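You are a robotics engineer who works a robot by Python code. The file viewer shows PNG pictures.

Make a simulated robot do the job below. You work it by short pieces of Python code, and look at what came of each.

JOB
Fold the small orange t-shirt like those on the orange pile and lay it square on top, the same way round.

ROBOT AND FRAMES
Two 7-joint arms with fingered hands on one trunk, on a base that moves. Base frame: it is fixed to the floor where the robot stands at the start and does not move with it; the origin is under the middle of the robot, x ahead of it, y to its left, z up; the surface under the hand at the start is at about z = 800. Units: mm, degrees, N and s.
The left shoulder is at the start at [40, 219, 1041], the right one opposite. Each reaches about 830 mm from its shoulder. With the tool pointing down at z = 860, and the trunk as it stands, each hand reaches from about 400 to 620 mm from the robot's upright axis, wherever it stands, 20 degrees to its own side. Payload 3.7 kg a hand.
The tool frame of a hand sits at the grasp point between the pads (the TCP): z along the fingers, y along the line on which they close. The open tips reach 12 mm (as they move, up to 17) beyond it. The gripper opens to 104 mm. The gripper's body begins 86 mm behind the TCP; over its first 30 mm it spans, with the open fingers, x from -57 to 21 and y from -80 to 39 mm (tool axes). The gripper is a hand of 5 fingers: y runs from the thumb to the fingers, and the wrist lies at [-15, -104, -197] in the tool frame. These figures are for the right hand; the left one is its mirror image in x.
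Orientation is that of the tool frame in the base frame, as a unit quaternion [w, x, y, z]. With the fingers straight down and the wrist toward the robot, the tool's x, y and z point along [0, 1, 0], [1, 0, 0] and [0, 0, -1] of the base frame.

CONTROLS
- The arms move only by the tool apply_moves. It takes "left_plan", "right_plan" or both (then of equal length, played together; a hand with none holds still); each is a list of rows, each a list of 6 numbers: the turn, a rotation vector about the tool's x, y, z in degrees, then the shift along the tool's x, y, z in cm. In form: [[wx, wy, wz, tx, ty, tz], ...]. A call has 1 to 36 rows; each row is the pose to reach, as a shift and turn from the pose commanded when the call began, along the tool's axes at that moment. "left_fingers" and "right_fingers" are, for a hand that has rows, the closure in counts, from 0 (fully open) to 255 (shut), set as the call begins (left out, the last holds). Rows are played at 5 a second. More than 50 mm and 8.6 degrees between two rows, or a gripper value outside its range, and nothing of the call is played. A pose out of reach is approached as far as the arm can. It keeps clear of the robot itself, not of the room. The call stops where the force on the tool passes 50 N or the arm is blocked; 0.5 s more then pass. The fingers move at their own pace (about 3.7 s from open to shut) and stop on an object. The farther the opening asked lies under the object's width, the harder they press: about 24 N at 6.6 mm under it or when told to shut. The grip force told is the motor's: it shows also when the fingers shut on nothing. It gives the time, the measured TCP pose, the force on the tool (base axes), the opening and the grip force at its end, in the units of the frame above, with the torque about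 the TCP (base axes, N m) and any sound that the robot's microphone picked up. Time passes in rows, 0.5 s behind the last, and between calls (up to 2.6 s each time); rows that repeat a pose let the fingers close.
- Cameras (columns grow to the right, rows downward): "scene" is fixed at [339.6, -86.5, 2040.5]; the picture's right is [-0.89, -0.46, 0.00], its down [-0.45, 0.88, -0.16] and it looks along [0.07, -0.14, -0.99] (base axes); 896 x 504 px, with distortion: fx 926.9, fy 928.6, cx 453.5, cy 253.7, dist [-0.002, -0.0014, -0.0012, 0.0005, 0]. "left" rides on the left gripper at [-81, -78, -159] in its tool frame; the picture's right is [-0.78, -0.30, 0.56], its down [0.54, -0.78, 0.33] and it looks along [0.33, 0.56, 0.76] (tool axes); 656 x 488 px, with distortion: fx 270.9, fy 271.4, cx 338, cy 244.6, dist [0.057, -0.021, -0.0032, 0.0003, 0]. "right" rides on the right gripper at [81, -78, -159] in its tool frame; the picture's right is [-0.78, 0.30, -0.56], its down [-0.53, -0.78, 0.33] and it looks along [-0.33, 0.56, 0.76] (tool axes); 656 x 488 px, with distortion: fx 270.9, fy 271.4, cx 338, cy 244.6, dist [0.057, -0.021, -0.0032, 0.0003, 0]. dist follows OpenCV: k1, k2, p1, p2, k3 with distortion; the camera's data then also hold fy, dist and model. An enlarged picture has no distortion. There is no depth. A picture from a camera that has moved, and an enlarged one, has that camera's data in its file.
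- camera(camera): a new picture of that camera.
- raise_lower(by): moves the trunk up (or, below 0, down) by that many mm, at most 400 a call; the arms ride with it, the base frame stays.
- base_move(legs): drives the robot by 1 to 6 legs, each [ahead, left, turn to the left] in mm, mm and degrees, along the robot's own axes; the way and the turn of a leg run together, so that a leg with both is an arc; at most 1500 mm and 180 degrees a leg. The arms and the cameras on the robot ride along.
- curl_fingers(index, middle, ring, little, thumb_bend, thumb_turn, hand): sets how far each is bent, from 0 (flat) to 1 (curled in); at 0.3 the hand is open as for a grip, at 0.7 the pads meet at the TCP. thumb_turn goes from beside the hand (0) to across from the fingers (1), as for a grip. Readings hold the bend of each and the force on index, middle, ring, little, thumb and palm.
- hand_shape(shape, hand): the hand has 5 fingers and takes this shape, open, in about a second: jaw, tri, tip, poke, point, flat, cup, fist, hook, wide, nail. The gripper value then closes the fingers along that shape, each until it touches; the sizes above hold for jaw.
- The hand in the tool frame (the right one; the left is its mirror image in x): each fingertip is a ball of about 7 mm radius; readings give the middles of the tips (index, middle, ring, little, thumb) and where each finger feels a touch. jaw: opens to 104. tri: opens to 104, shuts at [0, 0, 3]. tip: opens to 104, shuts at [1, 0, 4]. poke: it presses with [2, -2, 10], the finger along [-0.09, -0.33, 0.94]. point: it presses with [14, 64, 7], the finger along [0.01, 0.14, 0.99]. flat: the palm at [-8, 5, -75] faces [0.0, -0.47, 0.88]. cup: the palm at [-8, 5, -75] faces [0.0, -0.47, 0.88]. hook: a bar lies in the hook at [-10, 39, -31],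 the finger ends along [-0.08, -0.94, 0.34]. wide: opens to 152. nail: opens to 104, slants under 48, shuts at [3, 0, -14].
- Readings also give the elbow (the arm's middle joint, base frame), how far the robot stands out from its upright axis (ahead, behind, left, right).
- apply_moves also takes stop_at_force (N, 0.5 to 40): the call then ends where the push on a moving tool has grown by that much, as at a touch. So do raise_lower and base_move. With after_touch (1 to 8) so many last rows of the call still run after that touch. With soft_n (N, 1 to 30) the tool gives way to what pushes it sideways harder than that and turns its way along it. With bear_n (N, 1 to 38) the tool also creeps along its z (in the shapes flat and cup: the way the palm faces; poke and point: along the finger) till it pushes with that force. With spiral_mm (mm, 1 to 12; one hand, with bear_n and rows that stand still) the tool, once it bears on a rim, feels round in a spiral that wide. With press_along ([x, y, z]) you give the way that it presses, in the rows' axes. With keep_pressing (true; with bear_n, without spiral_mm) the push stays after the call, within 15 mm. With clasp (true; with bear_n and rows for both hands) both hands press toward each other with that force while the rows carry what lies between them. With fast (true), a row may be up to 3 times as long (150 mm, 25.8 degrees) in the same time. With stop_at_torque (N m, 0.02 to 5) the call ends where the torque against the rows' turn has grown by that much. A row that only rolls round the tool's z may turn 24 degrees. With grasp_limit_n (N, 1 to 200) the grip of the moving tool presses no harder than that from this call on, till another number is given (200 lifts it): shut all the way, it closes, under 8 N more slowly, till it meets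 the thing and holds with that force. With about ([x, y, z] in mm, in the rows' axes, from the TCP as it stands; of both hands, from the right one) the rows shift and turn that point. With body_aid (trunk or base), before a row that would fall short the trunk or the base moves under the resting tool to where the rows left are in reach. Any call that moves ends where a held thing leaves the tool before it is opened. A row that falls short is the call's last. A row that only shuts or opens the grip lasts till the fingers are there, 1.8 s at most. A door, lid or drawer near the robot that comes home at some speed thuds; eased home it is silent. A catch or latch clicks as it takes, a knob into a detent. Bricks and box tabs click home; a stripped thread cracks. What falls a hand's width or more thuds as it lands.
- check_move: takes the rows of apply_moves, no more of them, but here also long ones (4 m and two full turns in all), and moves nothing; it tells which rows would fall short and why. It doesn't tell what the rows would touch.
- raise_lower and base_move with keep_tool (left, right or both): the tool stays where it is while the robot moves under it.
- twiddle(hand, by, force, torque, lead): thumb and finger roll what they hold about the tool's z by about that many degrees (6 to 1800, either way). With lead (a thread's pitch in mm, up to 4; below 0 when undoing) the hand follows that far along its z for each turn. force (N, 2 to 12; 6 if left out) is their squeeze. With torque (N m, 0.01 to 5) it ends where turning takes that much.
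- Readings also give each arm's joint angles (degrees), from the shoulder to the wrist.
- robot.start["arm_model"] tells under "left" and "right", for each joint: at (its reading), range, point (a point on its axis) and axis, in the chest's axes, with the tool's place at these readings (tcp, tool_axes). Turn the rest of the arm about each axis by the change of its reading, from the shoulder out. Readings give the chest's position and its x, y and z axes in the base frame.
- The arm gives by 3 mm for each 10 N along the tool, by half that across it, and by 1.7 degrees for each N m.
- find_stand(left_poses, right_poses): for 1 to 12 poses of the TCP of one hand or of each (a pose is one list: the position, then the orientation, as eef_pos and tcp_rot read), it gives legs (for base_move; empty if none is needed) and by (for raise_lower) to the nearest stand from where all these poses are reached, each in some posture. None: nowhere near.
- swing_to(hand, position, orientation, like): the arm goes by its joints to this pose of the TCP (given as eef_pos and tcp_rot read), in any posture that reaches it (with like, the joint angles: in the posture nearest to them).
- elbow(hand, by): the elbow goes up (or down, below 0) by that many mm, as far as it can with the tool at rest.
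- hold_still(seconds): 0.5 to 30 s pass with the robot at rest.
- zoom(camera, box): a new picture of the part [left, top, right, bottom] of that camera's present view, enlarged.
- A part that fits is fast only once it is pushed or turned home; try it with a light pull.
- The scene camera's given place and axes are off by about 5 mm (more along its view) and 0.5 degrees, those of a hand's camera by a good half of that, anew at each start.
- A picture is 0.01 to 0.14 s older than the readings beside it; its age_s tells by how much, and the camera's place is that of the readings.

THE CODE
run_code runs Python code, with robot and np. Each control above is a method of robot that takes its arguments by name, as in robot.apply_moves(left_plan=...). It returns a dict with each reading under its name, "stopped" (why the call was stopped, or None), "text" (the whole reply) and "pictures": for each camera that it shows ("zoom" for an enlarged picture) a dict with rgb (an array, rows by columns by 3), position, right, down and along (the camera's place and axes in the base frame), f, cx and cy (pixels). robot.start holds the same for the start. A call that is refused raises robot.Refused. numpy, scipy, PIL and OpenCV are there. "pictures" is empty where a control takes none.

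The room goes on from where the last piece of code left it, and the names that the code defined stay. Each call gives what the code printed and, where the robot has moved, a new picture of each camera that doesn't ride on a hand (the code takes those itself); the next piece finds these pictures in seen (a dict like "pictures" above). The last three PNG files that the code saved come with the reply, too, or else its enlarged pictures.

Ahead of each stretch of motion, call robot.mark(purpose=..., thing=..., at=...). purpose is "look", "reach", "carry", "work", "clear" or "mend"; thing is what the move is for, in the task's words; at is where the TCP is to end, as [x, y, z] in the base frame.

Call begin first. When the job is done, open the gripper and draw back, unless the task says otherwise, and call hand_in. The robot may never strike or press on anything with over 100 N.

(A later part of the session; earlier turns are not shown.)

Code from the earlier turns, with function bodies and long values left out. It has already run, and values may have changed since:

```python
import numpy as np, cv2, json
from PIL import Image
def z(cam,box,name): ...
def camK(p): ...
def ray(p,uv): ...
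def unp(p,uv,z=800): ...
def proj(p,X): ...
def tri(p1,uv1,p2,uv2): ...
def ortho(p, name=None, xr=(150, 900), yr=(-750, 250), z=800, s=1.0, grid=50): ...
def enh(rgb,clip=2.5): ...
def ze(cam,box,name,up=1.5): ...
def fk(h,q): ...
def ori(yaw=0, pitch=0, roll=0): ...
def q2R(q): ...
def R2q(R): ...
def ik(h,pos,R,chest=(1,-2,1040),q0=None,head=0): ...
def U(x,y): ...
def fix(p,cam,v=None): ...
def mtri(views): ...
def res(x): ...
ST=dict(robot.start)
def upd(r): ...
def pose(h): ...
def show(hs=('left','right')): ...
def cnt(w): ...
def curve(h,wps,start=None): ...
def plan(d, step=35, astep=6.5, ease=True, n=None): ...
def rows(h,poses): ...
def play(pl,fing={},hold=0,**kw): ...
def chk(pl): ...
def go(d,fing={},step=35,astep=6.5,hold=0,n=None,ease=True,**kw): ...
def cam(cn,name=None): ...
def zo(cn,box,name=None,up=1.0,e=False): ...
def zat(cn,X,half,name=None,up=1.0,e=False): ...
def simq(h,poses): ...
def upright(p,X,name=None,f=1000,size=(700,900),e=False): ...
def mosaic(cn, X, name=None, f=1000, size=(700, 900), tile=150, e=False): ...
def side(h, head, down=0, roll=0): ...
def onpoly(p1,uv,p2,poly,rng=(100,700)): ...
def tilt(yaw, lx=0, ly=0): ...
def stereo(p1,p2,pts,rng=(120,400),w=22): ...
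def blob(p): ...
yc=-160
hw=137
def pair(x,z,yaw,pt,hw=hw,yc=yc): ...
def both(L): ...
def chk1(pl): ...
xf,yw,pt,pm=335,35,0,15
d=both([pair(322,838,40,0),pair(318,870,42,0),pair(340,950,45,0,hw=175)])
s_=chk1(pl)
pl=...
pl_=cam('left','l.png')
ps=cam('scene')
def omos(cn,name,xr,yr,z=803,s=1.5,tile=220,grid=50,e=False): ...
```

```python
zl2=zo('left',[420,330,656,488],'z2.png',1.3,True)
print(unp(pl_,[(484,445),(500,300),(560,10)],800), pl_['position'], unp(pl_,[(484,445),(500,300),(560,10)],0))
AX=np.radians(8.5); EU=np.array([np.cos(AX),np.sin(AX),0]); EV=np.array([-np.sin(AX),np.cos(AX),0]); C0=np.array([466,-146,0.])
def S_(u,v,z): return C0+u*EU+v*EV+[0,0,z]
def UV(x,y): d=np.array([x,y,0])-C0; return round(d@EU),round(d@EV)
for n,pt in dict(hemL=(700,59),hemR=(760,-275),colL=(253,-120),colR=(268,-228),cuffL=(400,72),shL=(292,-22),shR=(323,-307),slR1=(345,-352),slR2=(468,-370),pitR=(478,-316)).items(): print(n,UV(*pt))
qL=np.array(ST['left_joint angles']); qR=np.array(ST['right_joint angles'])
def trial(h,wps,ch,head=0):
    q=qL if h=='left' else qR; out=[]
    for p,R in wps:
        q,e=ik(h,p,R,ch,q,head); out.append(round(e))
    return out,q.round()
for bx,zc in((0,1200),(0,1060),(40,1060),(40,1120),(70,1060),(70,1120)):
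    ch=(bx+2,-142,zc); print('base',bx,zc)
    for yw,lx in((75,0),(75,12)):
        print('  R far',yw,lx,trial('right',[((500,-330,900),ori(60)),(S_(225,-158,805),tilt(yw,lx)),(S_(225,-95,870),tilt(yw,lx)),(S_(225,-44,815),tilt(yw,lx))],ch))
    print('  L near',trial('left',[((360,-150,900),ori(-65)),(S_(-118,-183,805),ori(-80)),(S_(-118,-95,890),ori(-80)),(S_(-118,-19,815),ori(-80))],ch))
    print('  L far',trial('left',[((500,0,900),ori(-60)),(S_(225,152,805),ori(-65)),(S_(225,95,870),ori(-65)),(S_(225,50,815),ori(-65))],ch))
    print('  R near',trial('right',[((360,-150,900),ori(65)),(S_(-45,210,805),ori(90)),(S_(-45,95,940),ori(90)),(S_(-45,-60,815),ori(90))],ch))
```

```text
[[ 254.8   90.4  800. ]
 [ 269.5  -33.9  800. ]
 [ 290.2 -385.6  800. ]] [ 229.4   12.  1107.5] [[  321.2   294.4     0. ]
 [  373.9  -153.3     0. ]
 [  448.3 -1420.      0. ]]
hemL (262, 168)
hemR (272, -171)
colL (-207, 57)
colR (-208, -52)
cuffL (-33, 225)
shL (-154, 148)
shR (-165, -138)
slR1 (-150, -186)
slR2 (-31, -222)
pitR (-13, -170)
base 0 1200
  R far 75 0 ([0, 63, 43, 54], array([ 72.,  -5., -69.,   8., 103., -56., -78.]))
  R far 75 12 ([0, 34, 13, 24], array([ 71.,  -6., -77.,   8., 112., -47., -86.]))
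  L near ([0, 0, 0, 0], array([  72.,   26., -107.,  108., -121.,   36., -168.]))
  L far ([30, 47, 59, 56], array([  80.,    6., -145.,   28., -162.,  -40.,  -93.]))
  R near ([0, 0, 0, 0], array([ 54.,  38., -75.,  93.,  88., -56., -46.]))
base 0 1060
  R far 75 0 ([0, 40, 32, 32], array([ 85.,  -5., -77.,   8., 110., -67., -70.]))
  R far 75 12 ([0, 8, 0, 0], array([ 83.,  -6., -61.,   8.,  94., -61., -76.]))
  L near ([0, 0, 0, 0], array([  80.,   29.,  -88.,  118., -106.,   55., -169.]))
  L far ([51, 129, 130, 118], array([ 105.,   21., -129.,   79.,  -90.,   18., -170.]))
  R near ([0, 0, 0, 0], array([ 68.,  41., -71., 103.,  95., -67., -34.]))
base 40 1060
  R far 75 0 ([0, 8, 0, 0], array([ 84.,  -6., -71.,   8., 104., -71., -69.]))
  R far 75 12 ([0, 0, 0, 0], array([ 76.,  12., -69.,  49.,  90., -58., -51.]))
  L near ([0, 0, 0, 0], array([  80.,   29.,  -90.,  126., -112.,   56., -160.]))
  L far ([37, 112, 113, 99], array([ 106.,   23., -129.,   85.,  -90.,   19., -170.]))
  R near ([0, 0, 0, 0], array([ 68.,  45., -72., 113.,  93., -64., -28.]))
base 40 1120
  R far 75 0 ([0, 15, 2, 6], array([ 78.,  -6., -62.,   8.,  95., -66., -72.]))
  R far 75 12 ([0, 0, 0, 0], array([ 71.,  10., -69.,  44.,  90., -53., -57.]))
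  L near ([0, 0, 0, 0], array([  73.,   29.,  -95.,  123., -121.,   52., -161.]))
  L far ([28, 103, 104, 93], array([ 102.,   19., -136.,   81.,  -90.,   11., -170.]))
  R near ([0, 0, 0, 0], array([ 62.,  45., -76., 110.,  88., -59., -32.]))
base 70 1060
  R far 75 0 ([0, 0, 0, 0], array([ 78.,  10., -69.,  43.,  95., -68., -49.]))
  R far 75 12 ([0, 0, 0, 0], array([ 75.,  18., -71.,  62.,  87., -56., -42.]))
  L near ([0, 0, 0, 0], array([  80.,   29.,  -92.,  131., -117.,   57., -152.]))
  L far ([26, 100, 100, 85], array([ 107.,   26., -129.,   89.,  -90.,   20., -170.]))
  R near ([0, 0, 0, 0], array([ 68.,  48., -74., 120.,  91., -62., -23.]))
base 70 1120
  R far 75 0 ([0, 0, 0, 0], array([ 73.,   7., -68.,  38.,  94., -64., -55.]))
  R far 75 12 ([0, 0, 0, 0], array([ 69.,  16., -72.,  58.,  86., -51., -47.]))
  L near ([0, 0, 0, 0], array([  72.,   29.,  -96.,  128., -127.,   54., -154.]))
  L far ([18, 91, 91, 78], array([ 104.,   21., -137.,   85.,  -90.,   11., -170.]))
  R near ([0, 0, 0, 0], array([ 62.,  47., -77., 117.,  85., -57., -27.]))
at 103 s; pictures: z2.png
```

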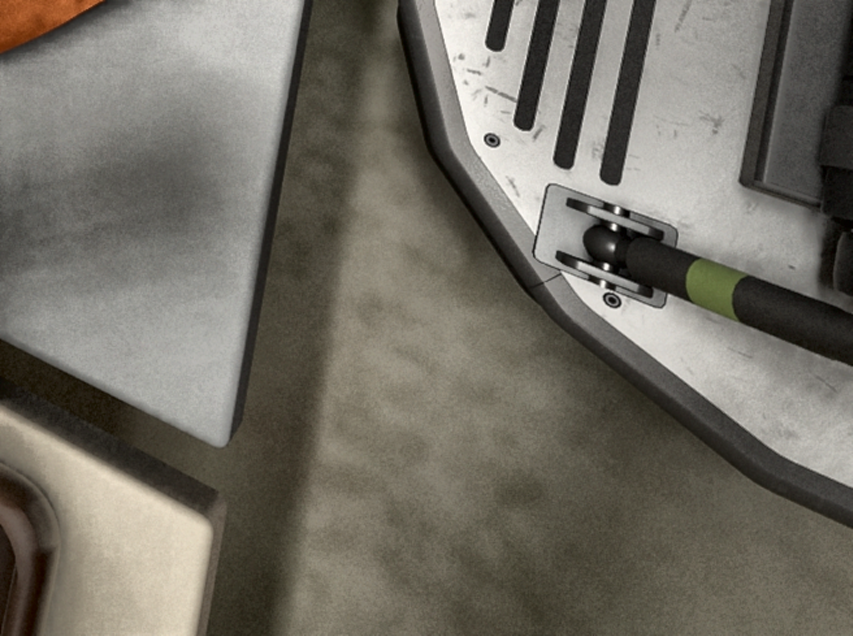

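```python
ch=(52,-142,1080)
def Lfar(lean=0): return ori(-72,-lean)
def Rnear(lean=0): return ori(95,lean)
q=np.array([78,15,-69,50,95,-68,-45.]); qs=[]
for p,R in [(S_(230,153,860),Lfar()),(S_(230,153,810),Lfar()),(S_(230,100,860),Lfar(12)),(S_(230,60,822),Lfar(25))]:
    q,e=ik('left',p,R,ch,q); qs.append(q); print('L',p,q,round(e),fk('left',q)[2][3]+ch)
q=qR
for p,R in [(S_(-44,205,860),Rnear()),(S_(-44,205,810),Rnear()),(S_(-70,95,915),Rnear(12)),(S_(-72,-28,822),Rnear(25))]:
    q,e=ik('right',p,R,ch,q); print('R',p,q,round(e),fk('right',q)[2][3]+ch)
```

```text
L [670.9  39.3 860. ] [ 77.4  29.5 -65.3  51.9  99.7 -75.3 -55.2] 0 [ 370.9  219.1 1026.4]
L [670.9  39.3 810. ] [ 72.9  28.5 -65.7  49.7  99.3 -71.3 -59. ] 0 [ 368.   214.3 1003.7]
L [678.7 -13.1 860. ] [ 83.4  16.4 -72.4  41.9  92.7 -79.1 -49. ] 0 [ 399.2  150.  1050.9]
L [684.6 -52.7 822. ] [ 85.9  -7.3 -79.2   7.5  88.3 -80.6 -58.3] 4 [ 402.4   19.1 1062. ]
R [392.2  50.2 860. ] [ 76.2   0.4 -80.   93.4  79.6 -63.5  -4.8] 0 [ 399.9 -341.6 1009.1]
R [392.2  50.2 810. ] [ 71.5   0.8 -83.8  91.9  75.7 -59.3  -6.8] 0 [ 392.5 -344.   982.4]
R [382.7 -62.4 915. ] [ 72.3  26.  -69.5 116.6  88.5 -59.5  -9.6] 0 [ 372.5 -481.4  999. ]
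R [ 398.9 -184.3  822. ] [ 43.9  49.8 -57.5 115.3 108.4 -51.4 -53.9] 0 [ 249.5 -591.   932.4]
at 103 s; pictures: none, as the robot has not moved
```

```python
off=np.array([-60,0,120.])
robot.mark(purpose='reach',thing='left hem corner of the small orange t-shirt',at=S_(230,153,812).round().tolist())
pL=S_(230,153,865)+off
ql,e=ik('left',pL,Lfar(),ST['chest position'],qs[0]); print(ql,e)
try:
    upd(robot.swing_to(hand='left',position=pL.round(1).tolist(),orientation=R2q(Lfar()),like=ql.round(1).tolist())); show()
    pR=S_(-44,205,865)+off
    d={'right':[((345,-150,985),ori(68)),(pR,Rnear())]}
    pl=plan(d); print(chk1(pl))
except robot.Refused as ex: print('refused',ex)
```

```text
[ 77.   31.6 -65.3  56.4  99.7 -75.  -52.8] 0.00039304861786658115
t 108.3 stopped None chest [2.8, -143.1, 1200.7] base [1.4, -142.5, 0.1]
left [610.4, 38.8, 984.7] [0.001, 0.988, 0.156, 0.0] F [0.5, -0.3, -0.5] w 32.2 gf 0.0 ff [0.0, 0.0, 0.0, 0.1, 0.0, 0.0] q [76.6, 32.1, -64.5, 57.4, 99.4, -75.2, -52.6]
right [340.0, -334.7, 950.3] [-0.002, 0.381, 0.925, 0.0] F [-0.2, -0.1, 0.1] w 31.0 gf 0.2 ff [0.0, 0.0, 0.0, 0.0, 0.1, 0.1] q [62.6, 77.9, -73.9, 140.0, 65.7, -52.2, 21.1]
every row is in reach
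at 108 s; pictures: scene
```

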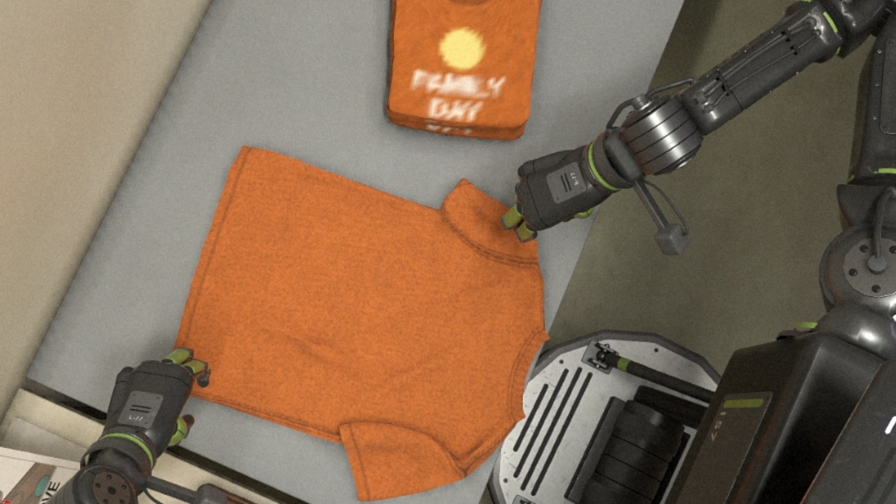

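```python
robot.mark(purpose='reach',thing='left cuff and hem corner of the small orange t-shirt',at=S_(-44,205,812).round().tolist())
play(pl,{'right':cnt(34)}); show(('right',))
upd(robot.base_move(legs=[[60,0,0]])); show()
if not ST['stopped']:
    upd(robot.raise_lower(by=-120)); show()
zl2=zo('left',[220,220,480,440],'z1.png',1.3,True); zr2=zo('right',[170,200,430,420],'z2.png',1.3,True)
```

```text
t 112.0 stopped None chest [3.9, -140.3, 1200.1] base [1.4, -142.5, 0.1]
right [332.9, 50.8, 984.4] [0.001, -0.041, 0.999, -0.001] F [-0.4, -0.1, 0.0] w 33.8 gf 0.0 ff [0.0, 0.0, 0.1, 0.0, 0.0, 0.1] q [77.6, 0.4, -80.7, 96.0, 78.8, -63.3, -1.2]
t 113.7 stopped None chest [65.9, -140.3, 1200.2] base [58.0, -143.9, 0.1]
left [672.7, 40.5, 983.8] [0.001, 0.988, 0.156, 0.0] F [0.2, -0.1, -0.4] w 32.2 gf 0.0 ff [0.0, 0.1, 0.0, 0.0, 0.0, 0.0] q [76.7, 32.2, -64.5, 57.8, 99.3, -75.2, -52.4]
right [395.0, 50.6, 984.1] [-0.002, -0.042, 0.999, 0.001] F [-0.1, -0.6, -0.1] w 33.8 gf 0.0 ff [0.0, 0.1, 0.0, 0.0, 0.1, 0.1] q [77.5, 0.5, -80.6, 95.8, 79.2, -63.2, -1.6]
t 115.7 stopped None chest [62.9, -140.6, 1079.5] base [57.8, -143.9, 0.1]
left [670.8, 40.9, 865.0] [0.002, 0.988, 0.156, 0.001] F [0.3, 0.0, -0.1] w 32.2 gf 0.1 ff [0.0, 0.0, 0.0, 0.1, 0.1, 0.1] q [76.8, 32.1, -64.4, 57.4, 99.3, -75.4, -52.5]
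right [394.3, 50.7, 864.5] [-0.001, -0.042, 0.999, 0.0] F [-0.5, 0.0, 0.1] w 33.8 gf 0.0 ff [0.0, 0.0, 0.0, 0.1, 0.0, 0.1] q [77.4, 0.4, -80.4, 95.4, 79.4, -63.4, -2.1]
at 116 s; pictures: scene, z1.png, z2.png
```

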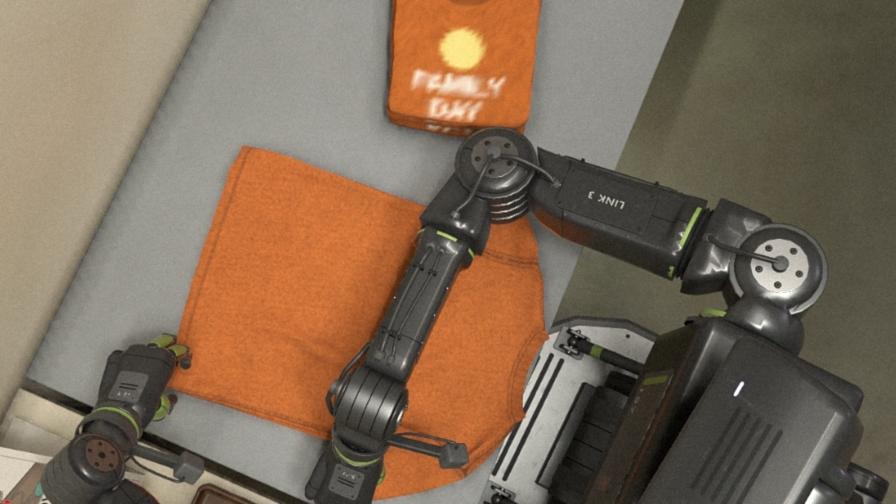

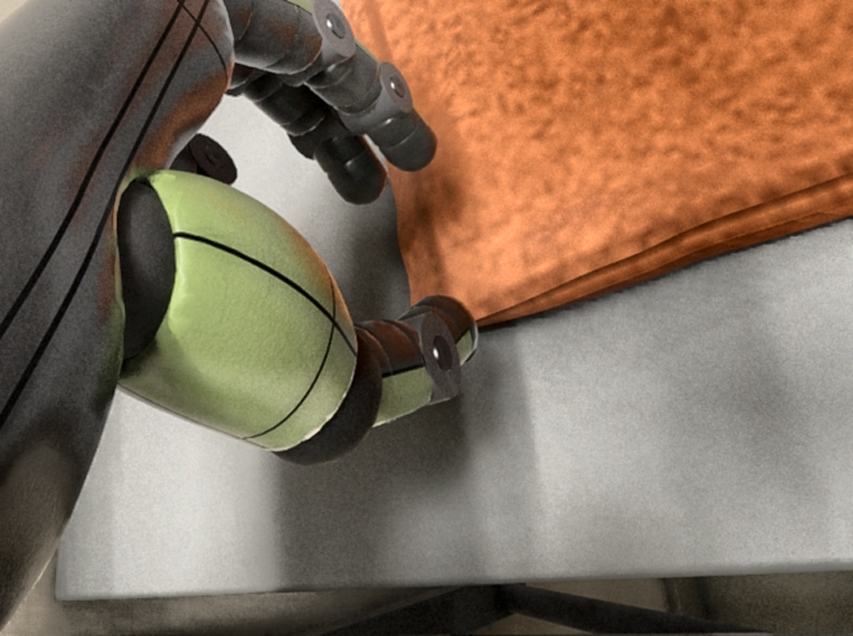

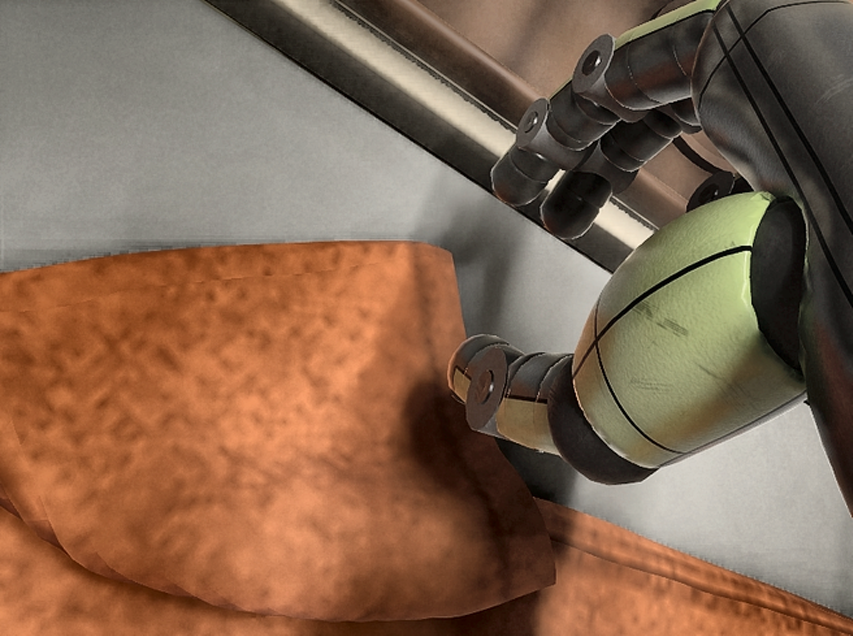

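```python
for uv in[(485,325),(600,297),(410,300)]: X=unp(zl2,uv,802); print('L',X,UV(*X[:2]))
for uv in[(450,250),(400,241),(300,244),(150,255),(465,335)]: X=unp(zr2,uv,808); print('R',X,UV(*X[:2]))
def mark_tips(p,h,pos,R,name):
    im=p['rgb'].copy(); T=np.array(pos)+np.array(ST[h+'_fingertips'])[[0,1,4]]@R.T; T[:,2]=pos[2]-10
    for q in proj(p,T): cv2.circle(im,(int(q[0]),int(q[1])),8,(0,0,255),2)
    Image.fromarray(im).save(name); print(h,T)
mark_tips(zl2,'left',S_(230,153,812),Lfar(),'z1.png'); mark_tips(zr2,'right',S_(-44,205,814),Rnear(),'z2.png')
```

```text
L [683.5  57.3 802. ] (245, 169)
L [647.2  53.7 802. ] (209, 171)
L [709.5  46.9 802. ] (269, 155)
R [392.   70.9 808. ] (-41, 225)
R [376.5  63.7 808. ] (-58, 221)
R [351.6  45.6 808. ] (-85, 206)
R [321.4  21.5 808. ] (-118, 187)
R [408.9  50.6 808. ] (-27, 203)
left [[669.8  14.9 802. ]
 [685.3  20.7 802. ]
 [663.6  61.6 802. ]]
right [[381.2  73.8 804. ]
 [398.5  74.4 804. ]
 [395.   25.2 804. ]]
at 116 s; pictures: z1.png, z2.png
```

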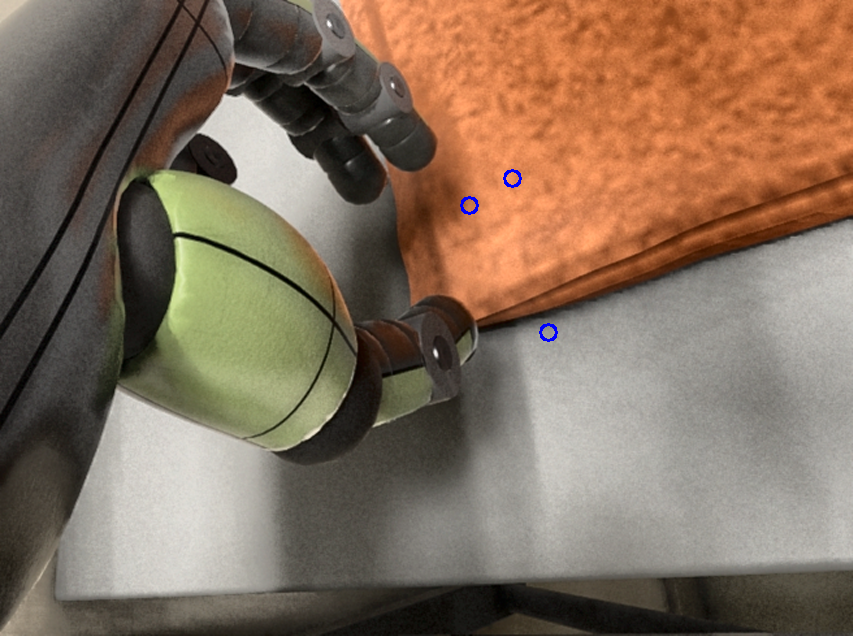

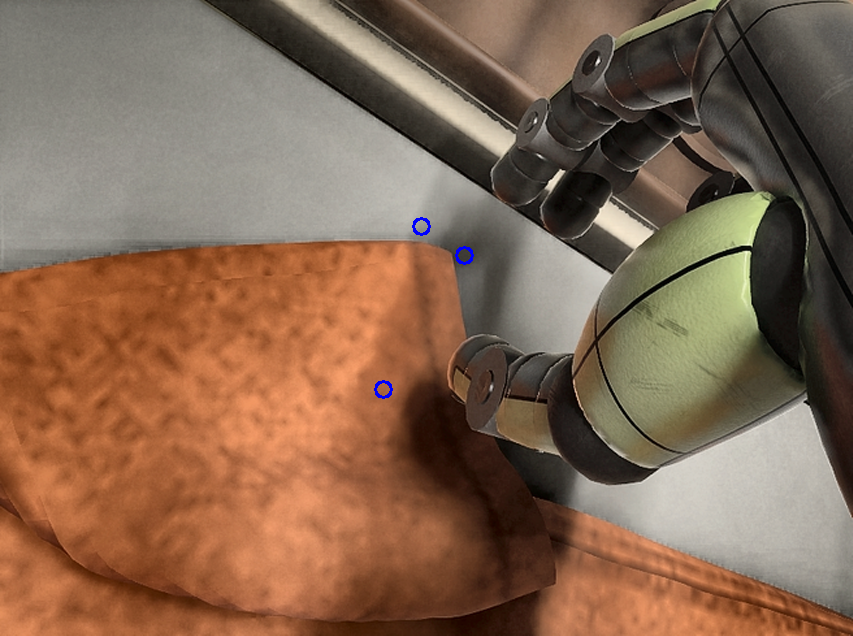

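```python
go({'left':[(S_(230,153,820),Lfar())],'right':[(S_(-48,206,820),Rnear())]},step=20)
Z=[[0,0,0,0,0,0]]
r=upd(robot.apply_moves(left_plan=Z*5,right_plan=Z*5,bear_n=6)); show(); print(r['text'][:300])
```

```text
t 117.6 stopped None chest [63.0, -140.6, 1079.5] base [57.8, -143.9, 0.1]
left [671.3, 38.2, 819.4] [0.002, 0.988, 0.156, 0.0] F [-0.3, -0.6, 0.1] w 31.4 gf 0.1 ff [0.0, 0.0, 0.1, 0.0, 0.1, 0.0] q [72.3, 31.0, -64.2, 55.7, 98.1, -71.9, -55.6]
right [387.5, 50.5, 819.5] [-0.001, -0.042, 0.999, 0.001] F [-0.1, -0.2, 0.2] w 33.8 gf 0.0 ff [0.1, 0.0, 0.0, 0.0, 0.0, 0.0] q [72.7, 1.0, -84.1, 95.6, 74.6, -59.9, -2.3]
t 119.2 stopped None chest [61.6, -141.2, 1079.4] base [57.8, -143.9, 0.1]
left [671.8, 38.2, 817.9] [0.002, 0.988, 0.156, 0.001] F [0.8, -0.6, 5.6] w 31.8 gf 0.0 ff [0.0, 0.1, 0.0, 0.0, 0.1, 0.0] q [72.2, 30.6, -64.1, 54.9, 98.0, -71.8, -56.1]
right [386.9, 51.5, 812.5] [0.0, -0.042, 0.999, 0.0] F [-0.7, -1.3, 8.9] w 32.8 gf 0.0 ff [0.0, 0.1, 0.0, 0.0, 0.0, 0.1] q [72.0, 0.7, -84.6, 94.9, 74.0, -59.4, -2.8]
time: 119.2
left_eef_pos: [671.8, 38.2, 817.9]
left_tcp_rot: [0.002, 0.988, 0.156, 0.001]
left_contact_force: [0.8, -0.6, 5.6]
left_mean force: [0.51, -0.47, 4.29]
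left_moment: [-0.04, 0.0, -0.01]
left_grip_width: 31.8
left_finger_force: 0.0
left_shape: tri
left_bend: [0.58, 0.59, 0.95, 0.96, 0.57,
at 119 s; pictures: scene
```

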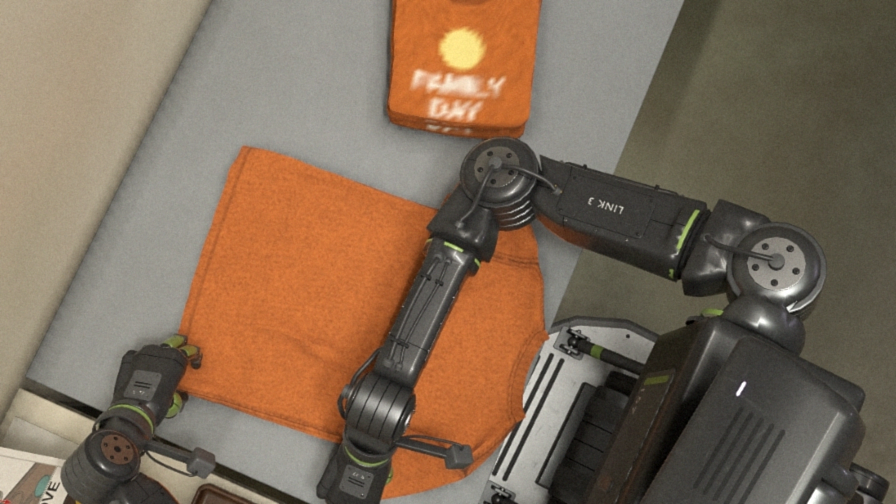

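```python
sh=[0.2,0.4,0.6,0.8,1.0,1.0,1.0,1.0,1.0,1.0]
r=upd(robot.apply_moves(left_plan=[[0,0,0,0,s,0] for s in sh],right_plan=[[0,0,0,0,-s,0] for s in sh],left_fingers=255,right_fingers=255,bear_n=6)); show()
zl2=zo('left',[240,220,460,400],'z1.png',1.3,True); zr2=zo('right',[200,200,420,380],'z2.png',1.3,True)
```

```text
t 121.7 stopped None chest [61.5, -141.2, 1079.3] base [57.8, -143.9, 0.1]
left [675.2, 28.1, 817.7] [-0.001, 0.988, 0.156, 0.001] F [-1.0, -0.3, 5.9] w 0.0 gf 24.4 ff [0.0, 0.0, 0.1, 0.1, 0.0, 0.0] q [72.6, 29.0, -64.3, 53.8, 97.4, -71.7, -55.6]
right [388.1, 41.1, 813.0] [-0.001, -0.042, 0.999, 0.001] F [-0.4, -0.5, 5.4] w 0.0 gf 23.8 ff [0.0, 0.0, 0.0, 0.0, 0.0, 0.0] q [71.9, 2.6, -84.3, 96.7, 74.2, -59.5, -3.0]
at 122 s; pictures: scene, z1.png, z2.png
```

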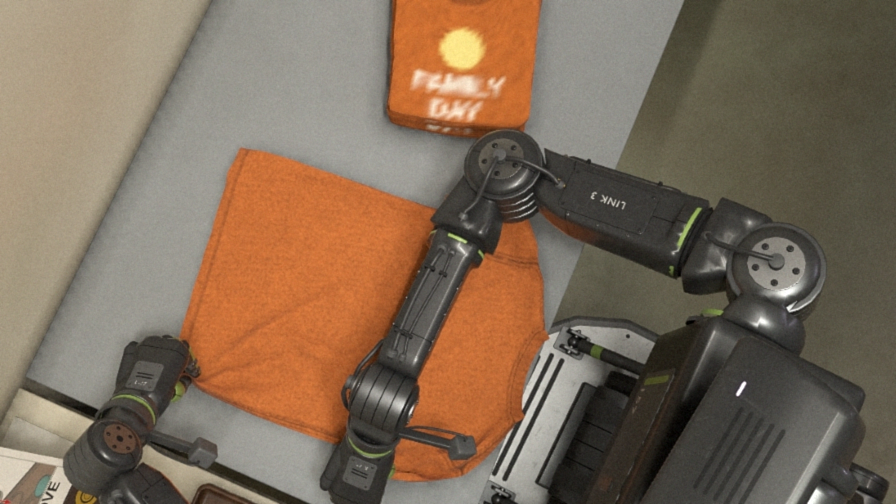

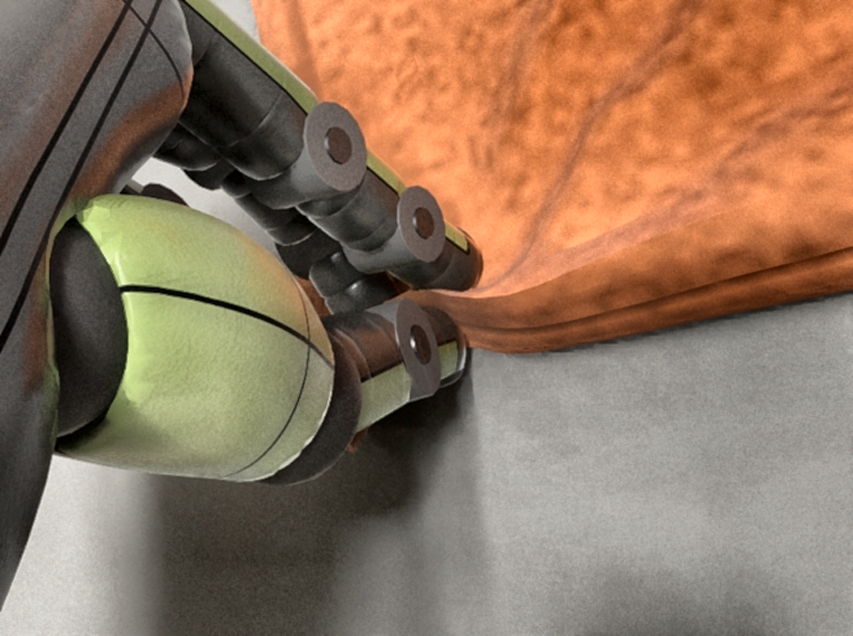

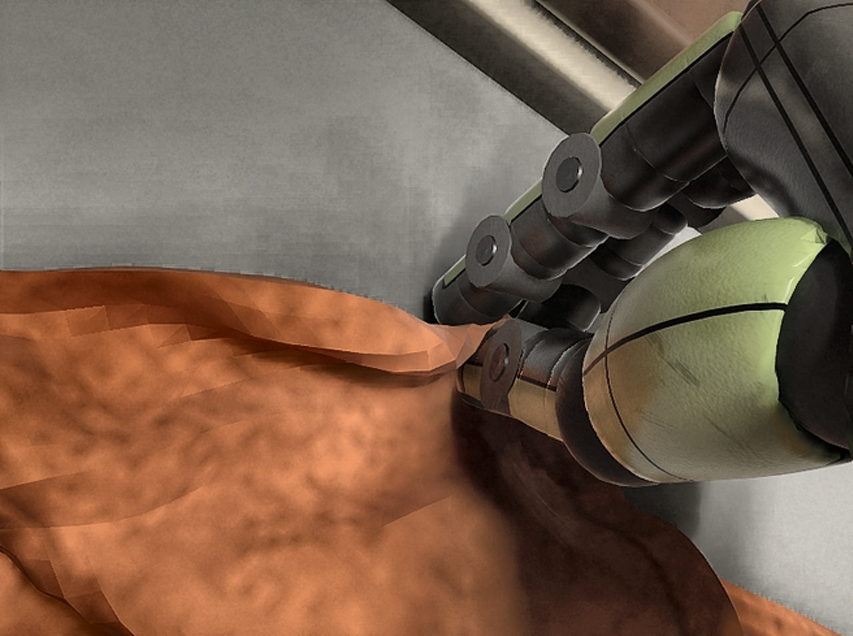

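```python
robot.mark(purpose='work',thing='small orange t-shirt: fold the left side in',at=S_(-70,-15,830).round().tolist())
d={'left':[(S_(233,138,840),Lfar(0)),(S_(233,103,862),Lfar(8)),(S_(233,75,852),Lfar(15)),(S_(233,60,832),Lfar(20))],
   'right':[(S_(-66,200,868),Rnear(-5)),(S_(-72,105,925),Rnear(8)),(S_(-72,20,885),Rnear(18)),(S_(-70,-17,832),Rnear(25))]}
pl=plan(d,step=22); s_=chk1(pl); print(len(pl['left']),s_)
if s_.startswith('every'):
    play(pl); show()
pl_=cam('left','l.png'); pr=cam('right','r.png'); ps=cam('scene'); ortho(ps,'o1.png',xr=(230,790),yr=(-460,120),s=1.7,z=808);
```

```text
17 every row is in reach
t 126.3 stopped None chest [62.9, -142.9, 1079.5] base [57.8, -143.9, 0.1]
left [687.4, -52.1, 828.4] [-0.172, 0.972, 0.156, -0.03] F [0.3, 0.0, -0.6] w 0.0 gf 24.0 ff [0.0, 0.0, 0.0, 0.0, 0.0, 0.1] q [83.1, 4.8, -73.6, 30.3, 85.6, -80.6, -48.5]
right [400.1, -173.4, 829.5] [-0.01, -0.043, 0.976, 0.214] F [-0.2, -0.1, 0.0] w 0.0 gf 24.1 ff [0.1, 0.0, 0.1, 0.0, 0.0, 0.0] q [46.4, 49.6, -60.0, 118.4, 105.7, -49.3, -48.8]
at 126 s; pictures: scene, l.png, r.png, o1.png
```

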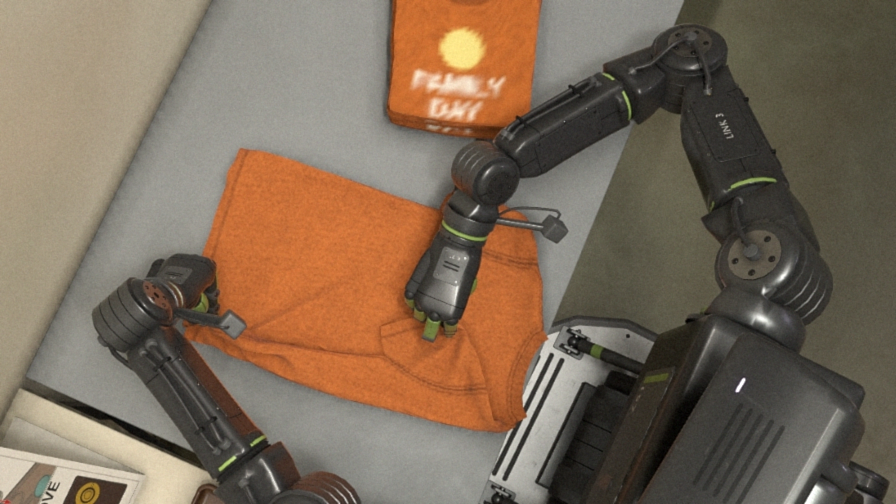

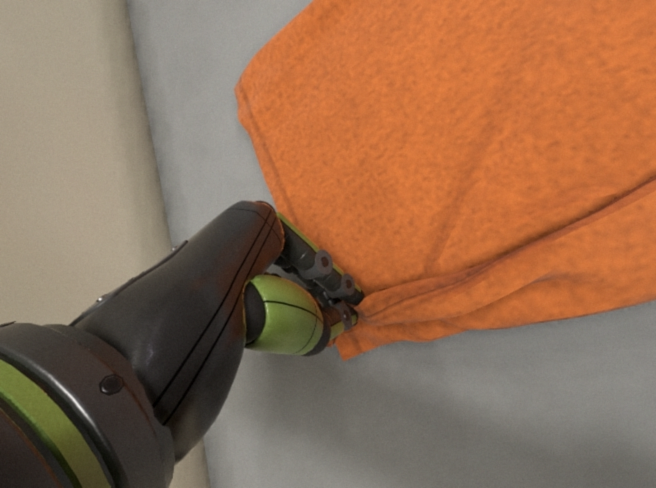

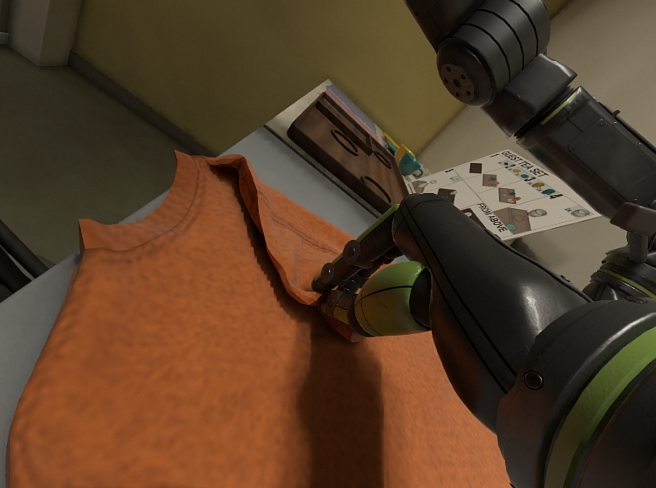

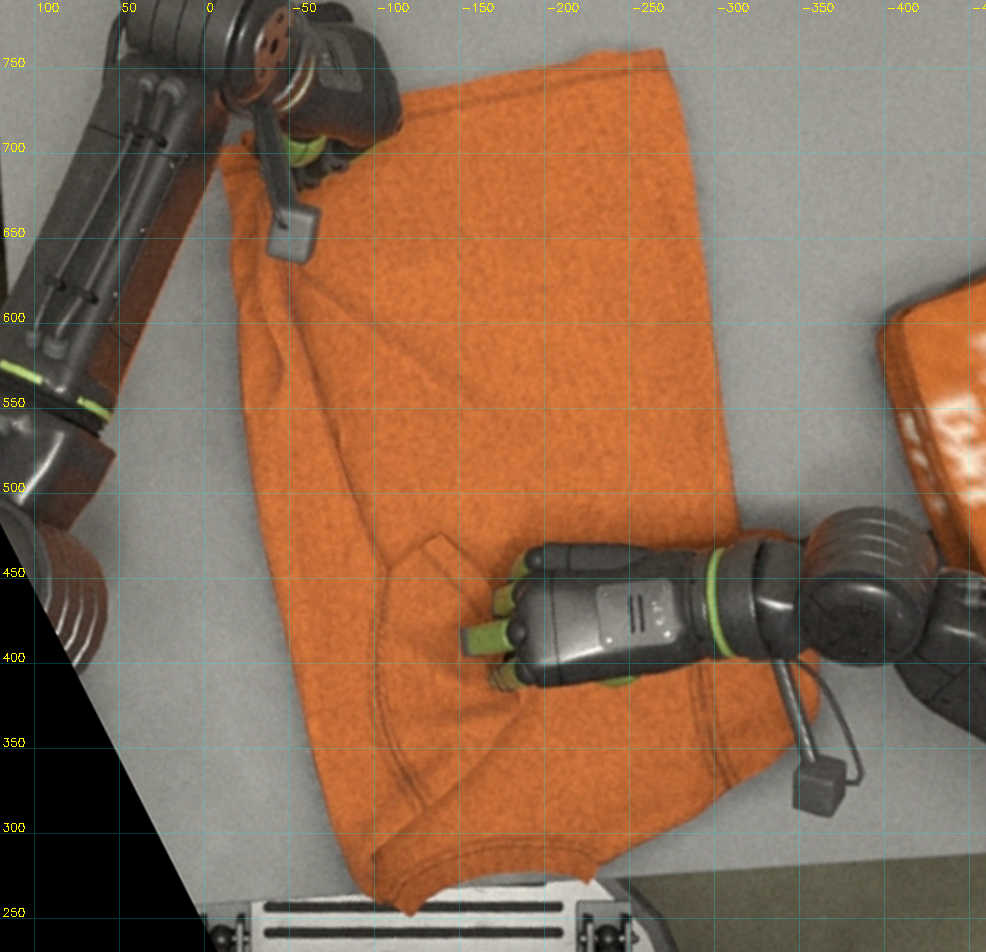

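```python
d={'left':[(S_(233,43,826),Lfar(16))],'right':[(S_(-73,-32,823),Rnear(25))]}
pl=plan(d,step=8); s_=chk1(pl); print(len(pl['left']),s_)
if s_.startswith('every'):
    play(pl); show()
def uvmap(name,cn='scene',ur=(-240,300),vr=(-290,200),z=808,s=1.8,e=True,tile=330,lines=(95,-95)):
    p=cam(cn); H0,W0=p['rgb'].shape[:2]
    V,Uu=np.meshgrid(np.arange(vr[1],vr[0],-1/s),np.arange(ur[1],ur[0],-1/s)); H,W=V.shape
    P=C0+np.outer(Uu.ravel(),EU)+np.outer(V.ravel(),EV)+[0,0,z]
    uv0=proj(p,P); ok=(uv0[:,0]>=0)&(uv0[:,0]<W0)&(uv0[:,1]>=0)&(uv0[:,1]<H0)
    u32=uv0.astype(np.float32); out=cv2.remap(p['rgb'],u32[:,0].reshape(H,W),u32[:,1].reshape(H,W),cv2.INTER_CUBIC).reshape(-1,3)
    done=~ok; tw=tile; th=tile*H0/W0; lo=uv0[ok].min(0); hi=uv0[ok].max(0)
    if tile:
      for x0 in np.arange(lo[0],hi[0],tw*.9):
        for y0 in np.arange(lo[1],hi[1],th*.9):
            x1=min(max(x0-4,0),W0-tw); y1=min(max(y0-4,0),H0-th)
            m=(~done)&(uv0[:,0]>=x1)&(uv0[:,0]<x1+tw)&(uv0[:,1]>=y1)&(uv0[:,1]<y1+th)
            if m.sum()<200: continue
            q=zo(cn,[x1,y1,x1+tw,y1+th]); uv=proj(q,P).astype(np.float32); h,w=q['rgb'].shape[:2]
            im=cv2.remap(q['rgb'],uv[:,0].reshape(H,W),uv[:,1].reshape(H,W),cv2.INTER_LINEAR).reshape(-1,3)
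            m=(~done)&(uv[:,0]>=1)&(uv[:,0]<w-2)&(uv[:,1]>=1)&(uv[:,1]<h-2); out[m]=im[m]; done|=m
    raw=out.reshape(H,W,3); im=enh(raw,1.6) if e else raw.copy(); ov=im.copy()
    gu=range(int(np.ceil(ur[0]/50)*50),ur[1],50); gv=range(int(np.ceil(vr[0]/50)*50),vr[1],50)
    for u in gu: r=int(round((ur[1]-u)*s)); cv2.line(ov,(0,r),(W,r),(0,255,255),1)
    for v in gv: c=int(round((vr[1]-v)*s)); cv2.line(ov,(c,0),(c,H),(0,255,255),1)
    im=cv2.addWeighted(im,0.78,ov,0.22,0)
    for u in gu: cv2.putText(im,str(u),(2,int(round((ur[1]-u)*s))-2),0,0.42,(255,255,0),1)
    for v in gv: cv2.putText(im,str(v),(int(round((vr[1]-v)*s))+2,12),0,0.42,(255,255,0),1)
    Image.fromarray(im).save(name)
    f=raw.astype(float); m=(f[...,0]>1.35*f[...,1])&(f[...,0]>1.8*f[...,2])&(f[...,0]>60)
    n,l,st,_=cv2.connectedComponentsWithStats(cv2.morphologyEx(m.astype(np.uint8),cv2.MORPH_OPEN,np.ones((5,5))))
    m=l==(1+st[1:,4].argmax()); o=[]
    for u in range(ur[0]+20,ur[1],40):
        c=np.nonzero(m[int((ur[1]-u)*s)])[0]
        if len(c): o.append((u,round(vr[1]-c[0]/s),round(vr[1]-c[-1]/s)))
    print('u,left,right',o); return raw
_=uvmap('o1.png')
```

```text
4 every row is in reach
t 127.5 stopped None chest [62.7, -143.0, 1079.5] base [57.8, -143.9, 0.1]
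left [689.6, -68.3, 826.3] [-0.137, 0.978, 0.154, -0.018] F [0.7, -0.1, -0.3] w 0.0 gf 24.0 ff [0.1, 0.0, 0.0, 0.0, 0.0, 0.1] q [81.7, 6.0, -71.8, 33.8, 86.2, -77.7, -47.7]
right [398.1, -188.2, 823.1] [-0.009, -0.042, 0.975, 0.22] F [-0.3, 0.1, 0.1] w 0.0 gf 24.3 ff [0.0, 0.0, 0.0, 0.0, 0.0, 0.1] q [43.8, 52.1, -58.5, 118.3, 108.6, -49.3, -53.3]
u,left,right [(-180, 84, -108), (-140, 90, -184), (-100, 92, -191), (-60, 96, -11), (-20, 99, -196), (20, 102, -169), (60, 102, -170), (100, 102, -171), (140, 99, -172), (180, 95, -172), (220, 90, -172), (260, -22, -168)]
at 127 s; pictures: scene, o1.png
```

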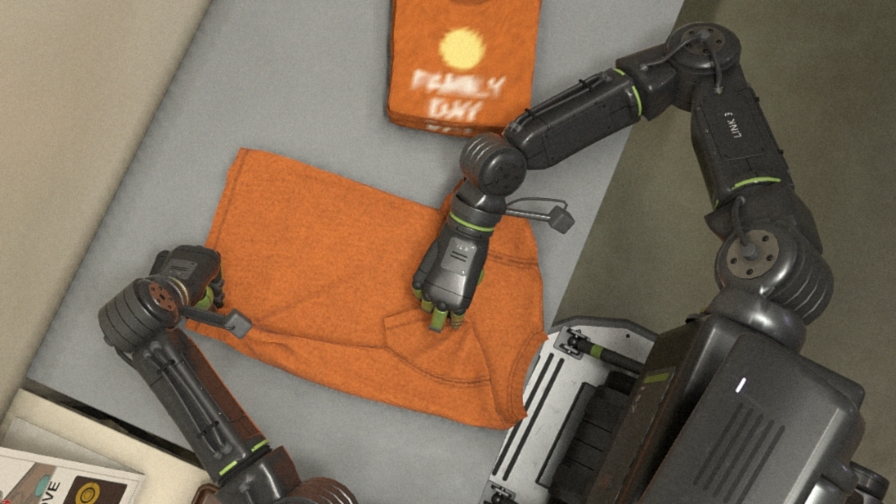

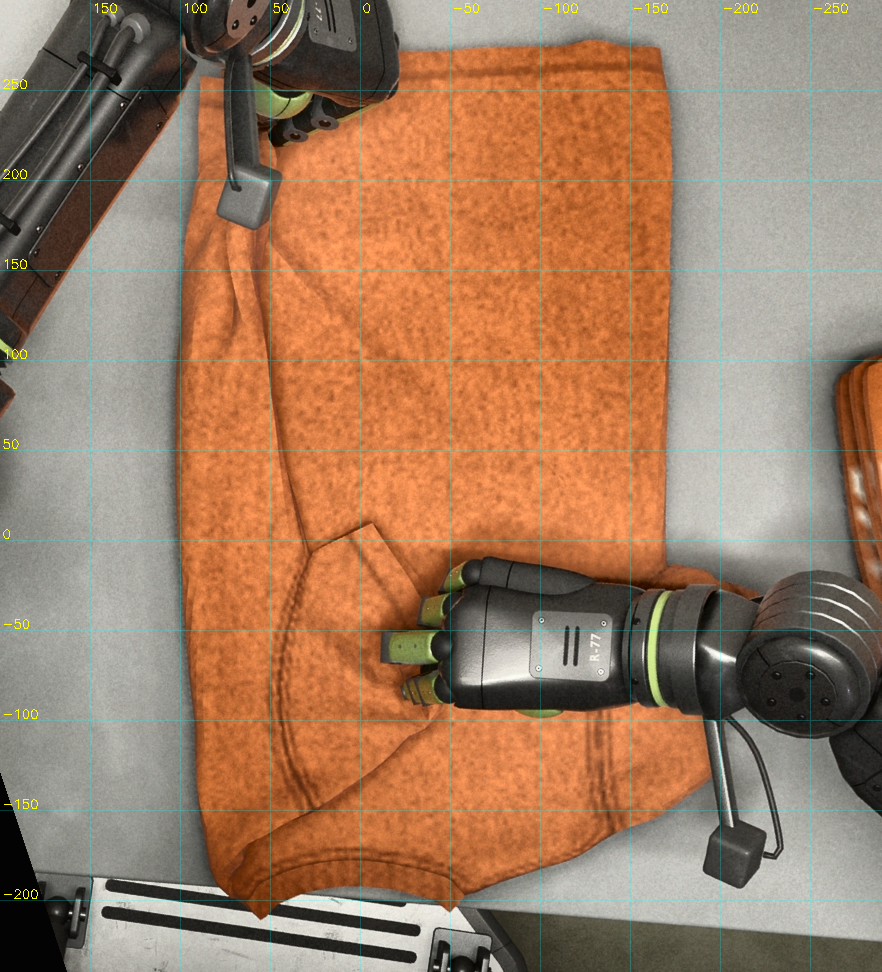

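```python
robot.mark(purpose='clear',thing='small orange t-shirt: left flap',at=S_(-85,-90,890).round().tolist())
d={'left':[(S_(232,33,838),Lfar(16)),(S_(205,20,895),Lfar(8))],'right':[(S_(-73,-50,838),Rnear(25)),(S_(-80,-85,895),Rnear(18))]}
pl=plan(d,step=14); pl={h:[pose(h)]*3+pl[h] for h in pl}; s_=chk1(pl); print(len(pl['left']),s_)
if s_.startswith('every'):
    play(pl,{'left':cnt(24),'right':cnt(24)},hold=2); show()
pl_=cam('left','l.png'); pr=cam('right','r.png'); _=uvmap('o1.png')
```

```text
11 every row is in reach
t 131.0 stopped None chest [62.6, -143.3, 1080.3] base [57.8, -143.9, 0.1]
left [666.2, -96.2, 895.3] [-0.072, 0.986, 0.153, -0.011] F [0.2, -0.5, -0.4] w 25.6 gf 0.1 ff [0.0, 0.0, 0.0, 0.1, 0.0, 0.0] q [83.9, 13.7, -69.2, 52.7, 90.2, -78.1, -36.4]
right [400.5, -242.0, 894.3] [-0.007, -0.046, 0.987, 0.155] F [0.1, -0.1, 0.1] w 25.3 gf 0.1 ff [0.1, 0.1, 0.0, 0.1, 0.0, 0.0] q [55.5, 59.4, -54.6, 122.2, 114.3, -60.7, -44.9]
u,left,right [(-180, 85, -107), (-140, 92, -184), (-100, 93, -202), (-60, 97, -59), (-20, 101, -100), (20, 104, -169), (60, 106, -170), (100, 104, -171), (140, 102, -172), (180, 98, -172), (220, 94, -172), (260, -46, -168)]
at 131 s; pictures: scene, l.png, r.png, o1.png
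```

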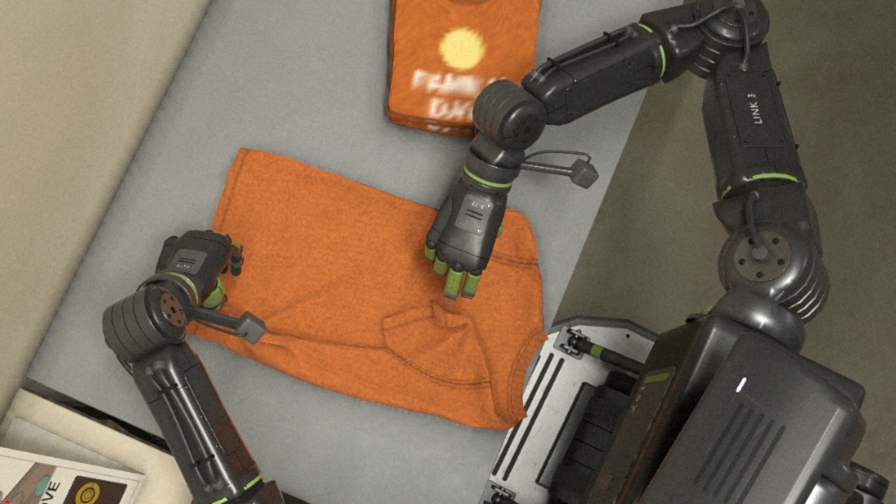

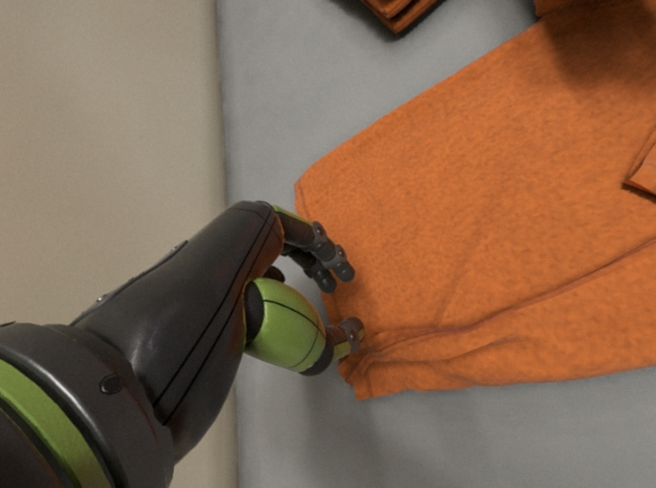

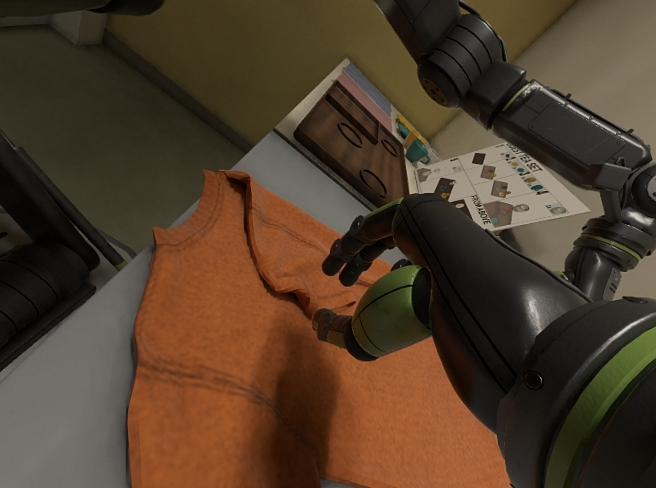

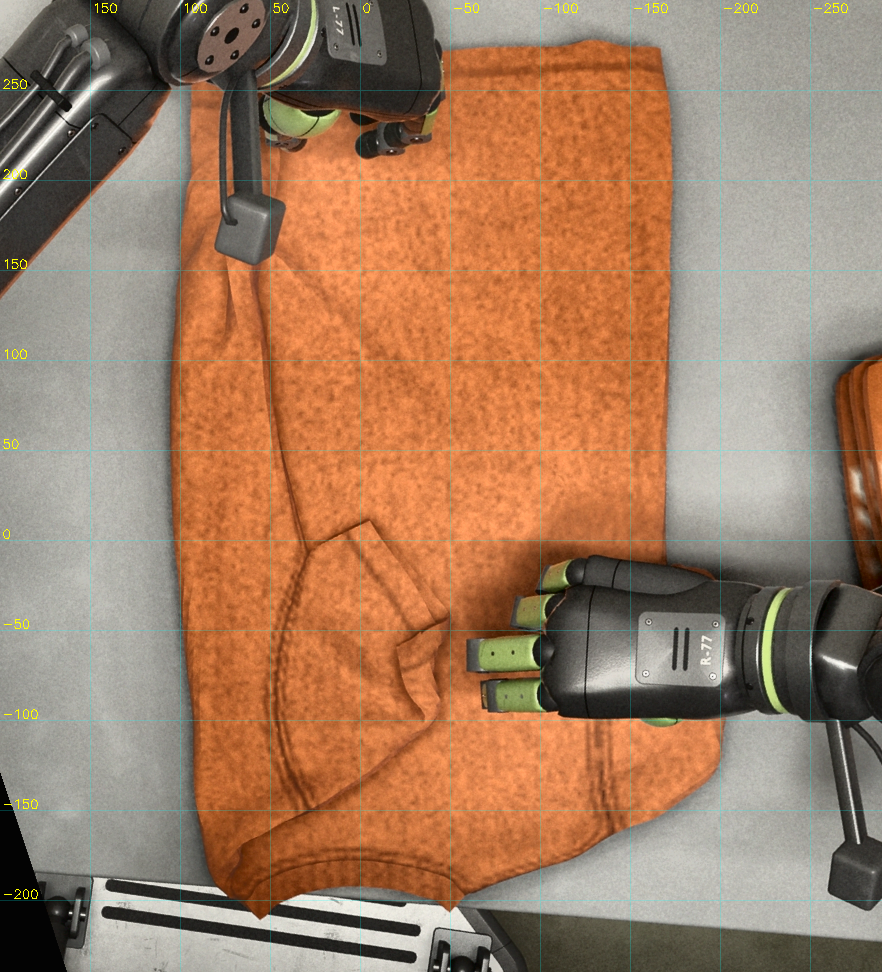

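```python
zl2=zo('left',[320,270,540,420],'z1.png',1.4,True); zr2=zo('right',[200,220,380,360],'z2.png',1.3,True)
ch=ST['chest position']; qL=np.array(ST['left_joint angles']); qR=np.array(ST['right_joint angles'])
def Rfar(lean=0,yaw=80): return ori(yaw,-lean)
def Lnear(lean=0): return ori(-80,lean)
q=qR
for p,R in [(S_(230,-158,860),Rfar()),(S_(230,-158,812),Rfar()),(S_(230,-100,860),Rfar(8)),(S_(230,-40,822),Rfar(16))]:
    q,e=ik('right',p,R,ch,q); print('R',p,q,round(e),fk('right',q)[2][[3,5]]+ch)
q=qL
for p,R in [(S_(-100,-185,860),Lnear()),(S_(-100,-185,812),Lnear()),(S_(-100,-95,900),Lnear(12)),(S_(-100,-10,825),Lnear(25))]:
    q,e=ik('left',p,R,ch,q); print('L',p,q,round(e),fk('left',q)[2][[3,5]]+ch)
```

```text
R [ 716.8 -268.3  860. ] [ 86.4   4.8 -70.5   8.  107.  -81.6 -80.4] 1 [[ 418.9 -368.5 1068.4]
 [ 712.1 -373.8 1057.3]]
R [ 716.8 -268.3  812. ] [ 82.    4.6 -70.8   7.5 107.6 -77.7 -83.3] 4 [[ 417.  -367.3 1044.1]
 [ 708.3 -373.6 1009.7]]
R [ 708.3 -210.9  860. ] [ 88.   -3.3 -76.8   7.5 104.1 -79.9 -71.9] 1 [[ 417.  -323.1 1075.4]
 [ 708.3 -288.6 1069.9]]
R [ 699.4 -151.6  822. ] [ 85.4 -11.3 -79.5   7.5  97.  -75.8 -64. ] 13 [[ 407.8 -278.9 1060.3]
 [ 690.8 -203.5 1040.9]]
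L [ 394.4 -343.7  860. ] [ 69.   -2.8 -74.9  98.4  61.  -72.4  15.3] 0 [[ 398.2   42.6  972.4]
 [ 391.1 -238.3 1057.3]]
L [ 394.4 -343.7  812. ] [ 64.4  -1.7 -78.9  97.   56.8 -67.8  13.8] 0 [[ 388.5   48.7  947.4]
 [ 391.1 -238.3 1009.3]]
L [ 381.1 -254.7  900. ] [ 64.3  18.  -67.1 122.5  62.3 -67.2  16.2] 0 [[ 381.8  158.   954.4]
 [ 371.1 -111.1 1071.3]]
L [ 368.6 -170.7  825. ] [ 45.6  44.9 -69.4 131.6  61.4 -38.1  -2.8] 0 [[276.5 287.9 918.9]
 [352.4   7.3 959.7]]
at 131 s; pictures: z1.png, z2.png
```

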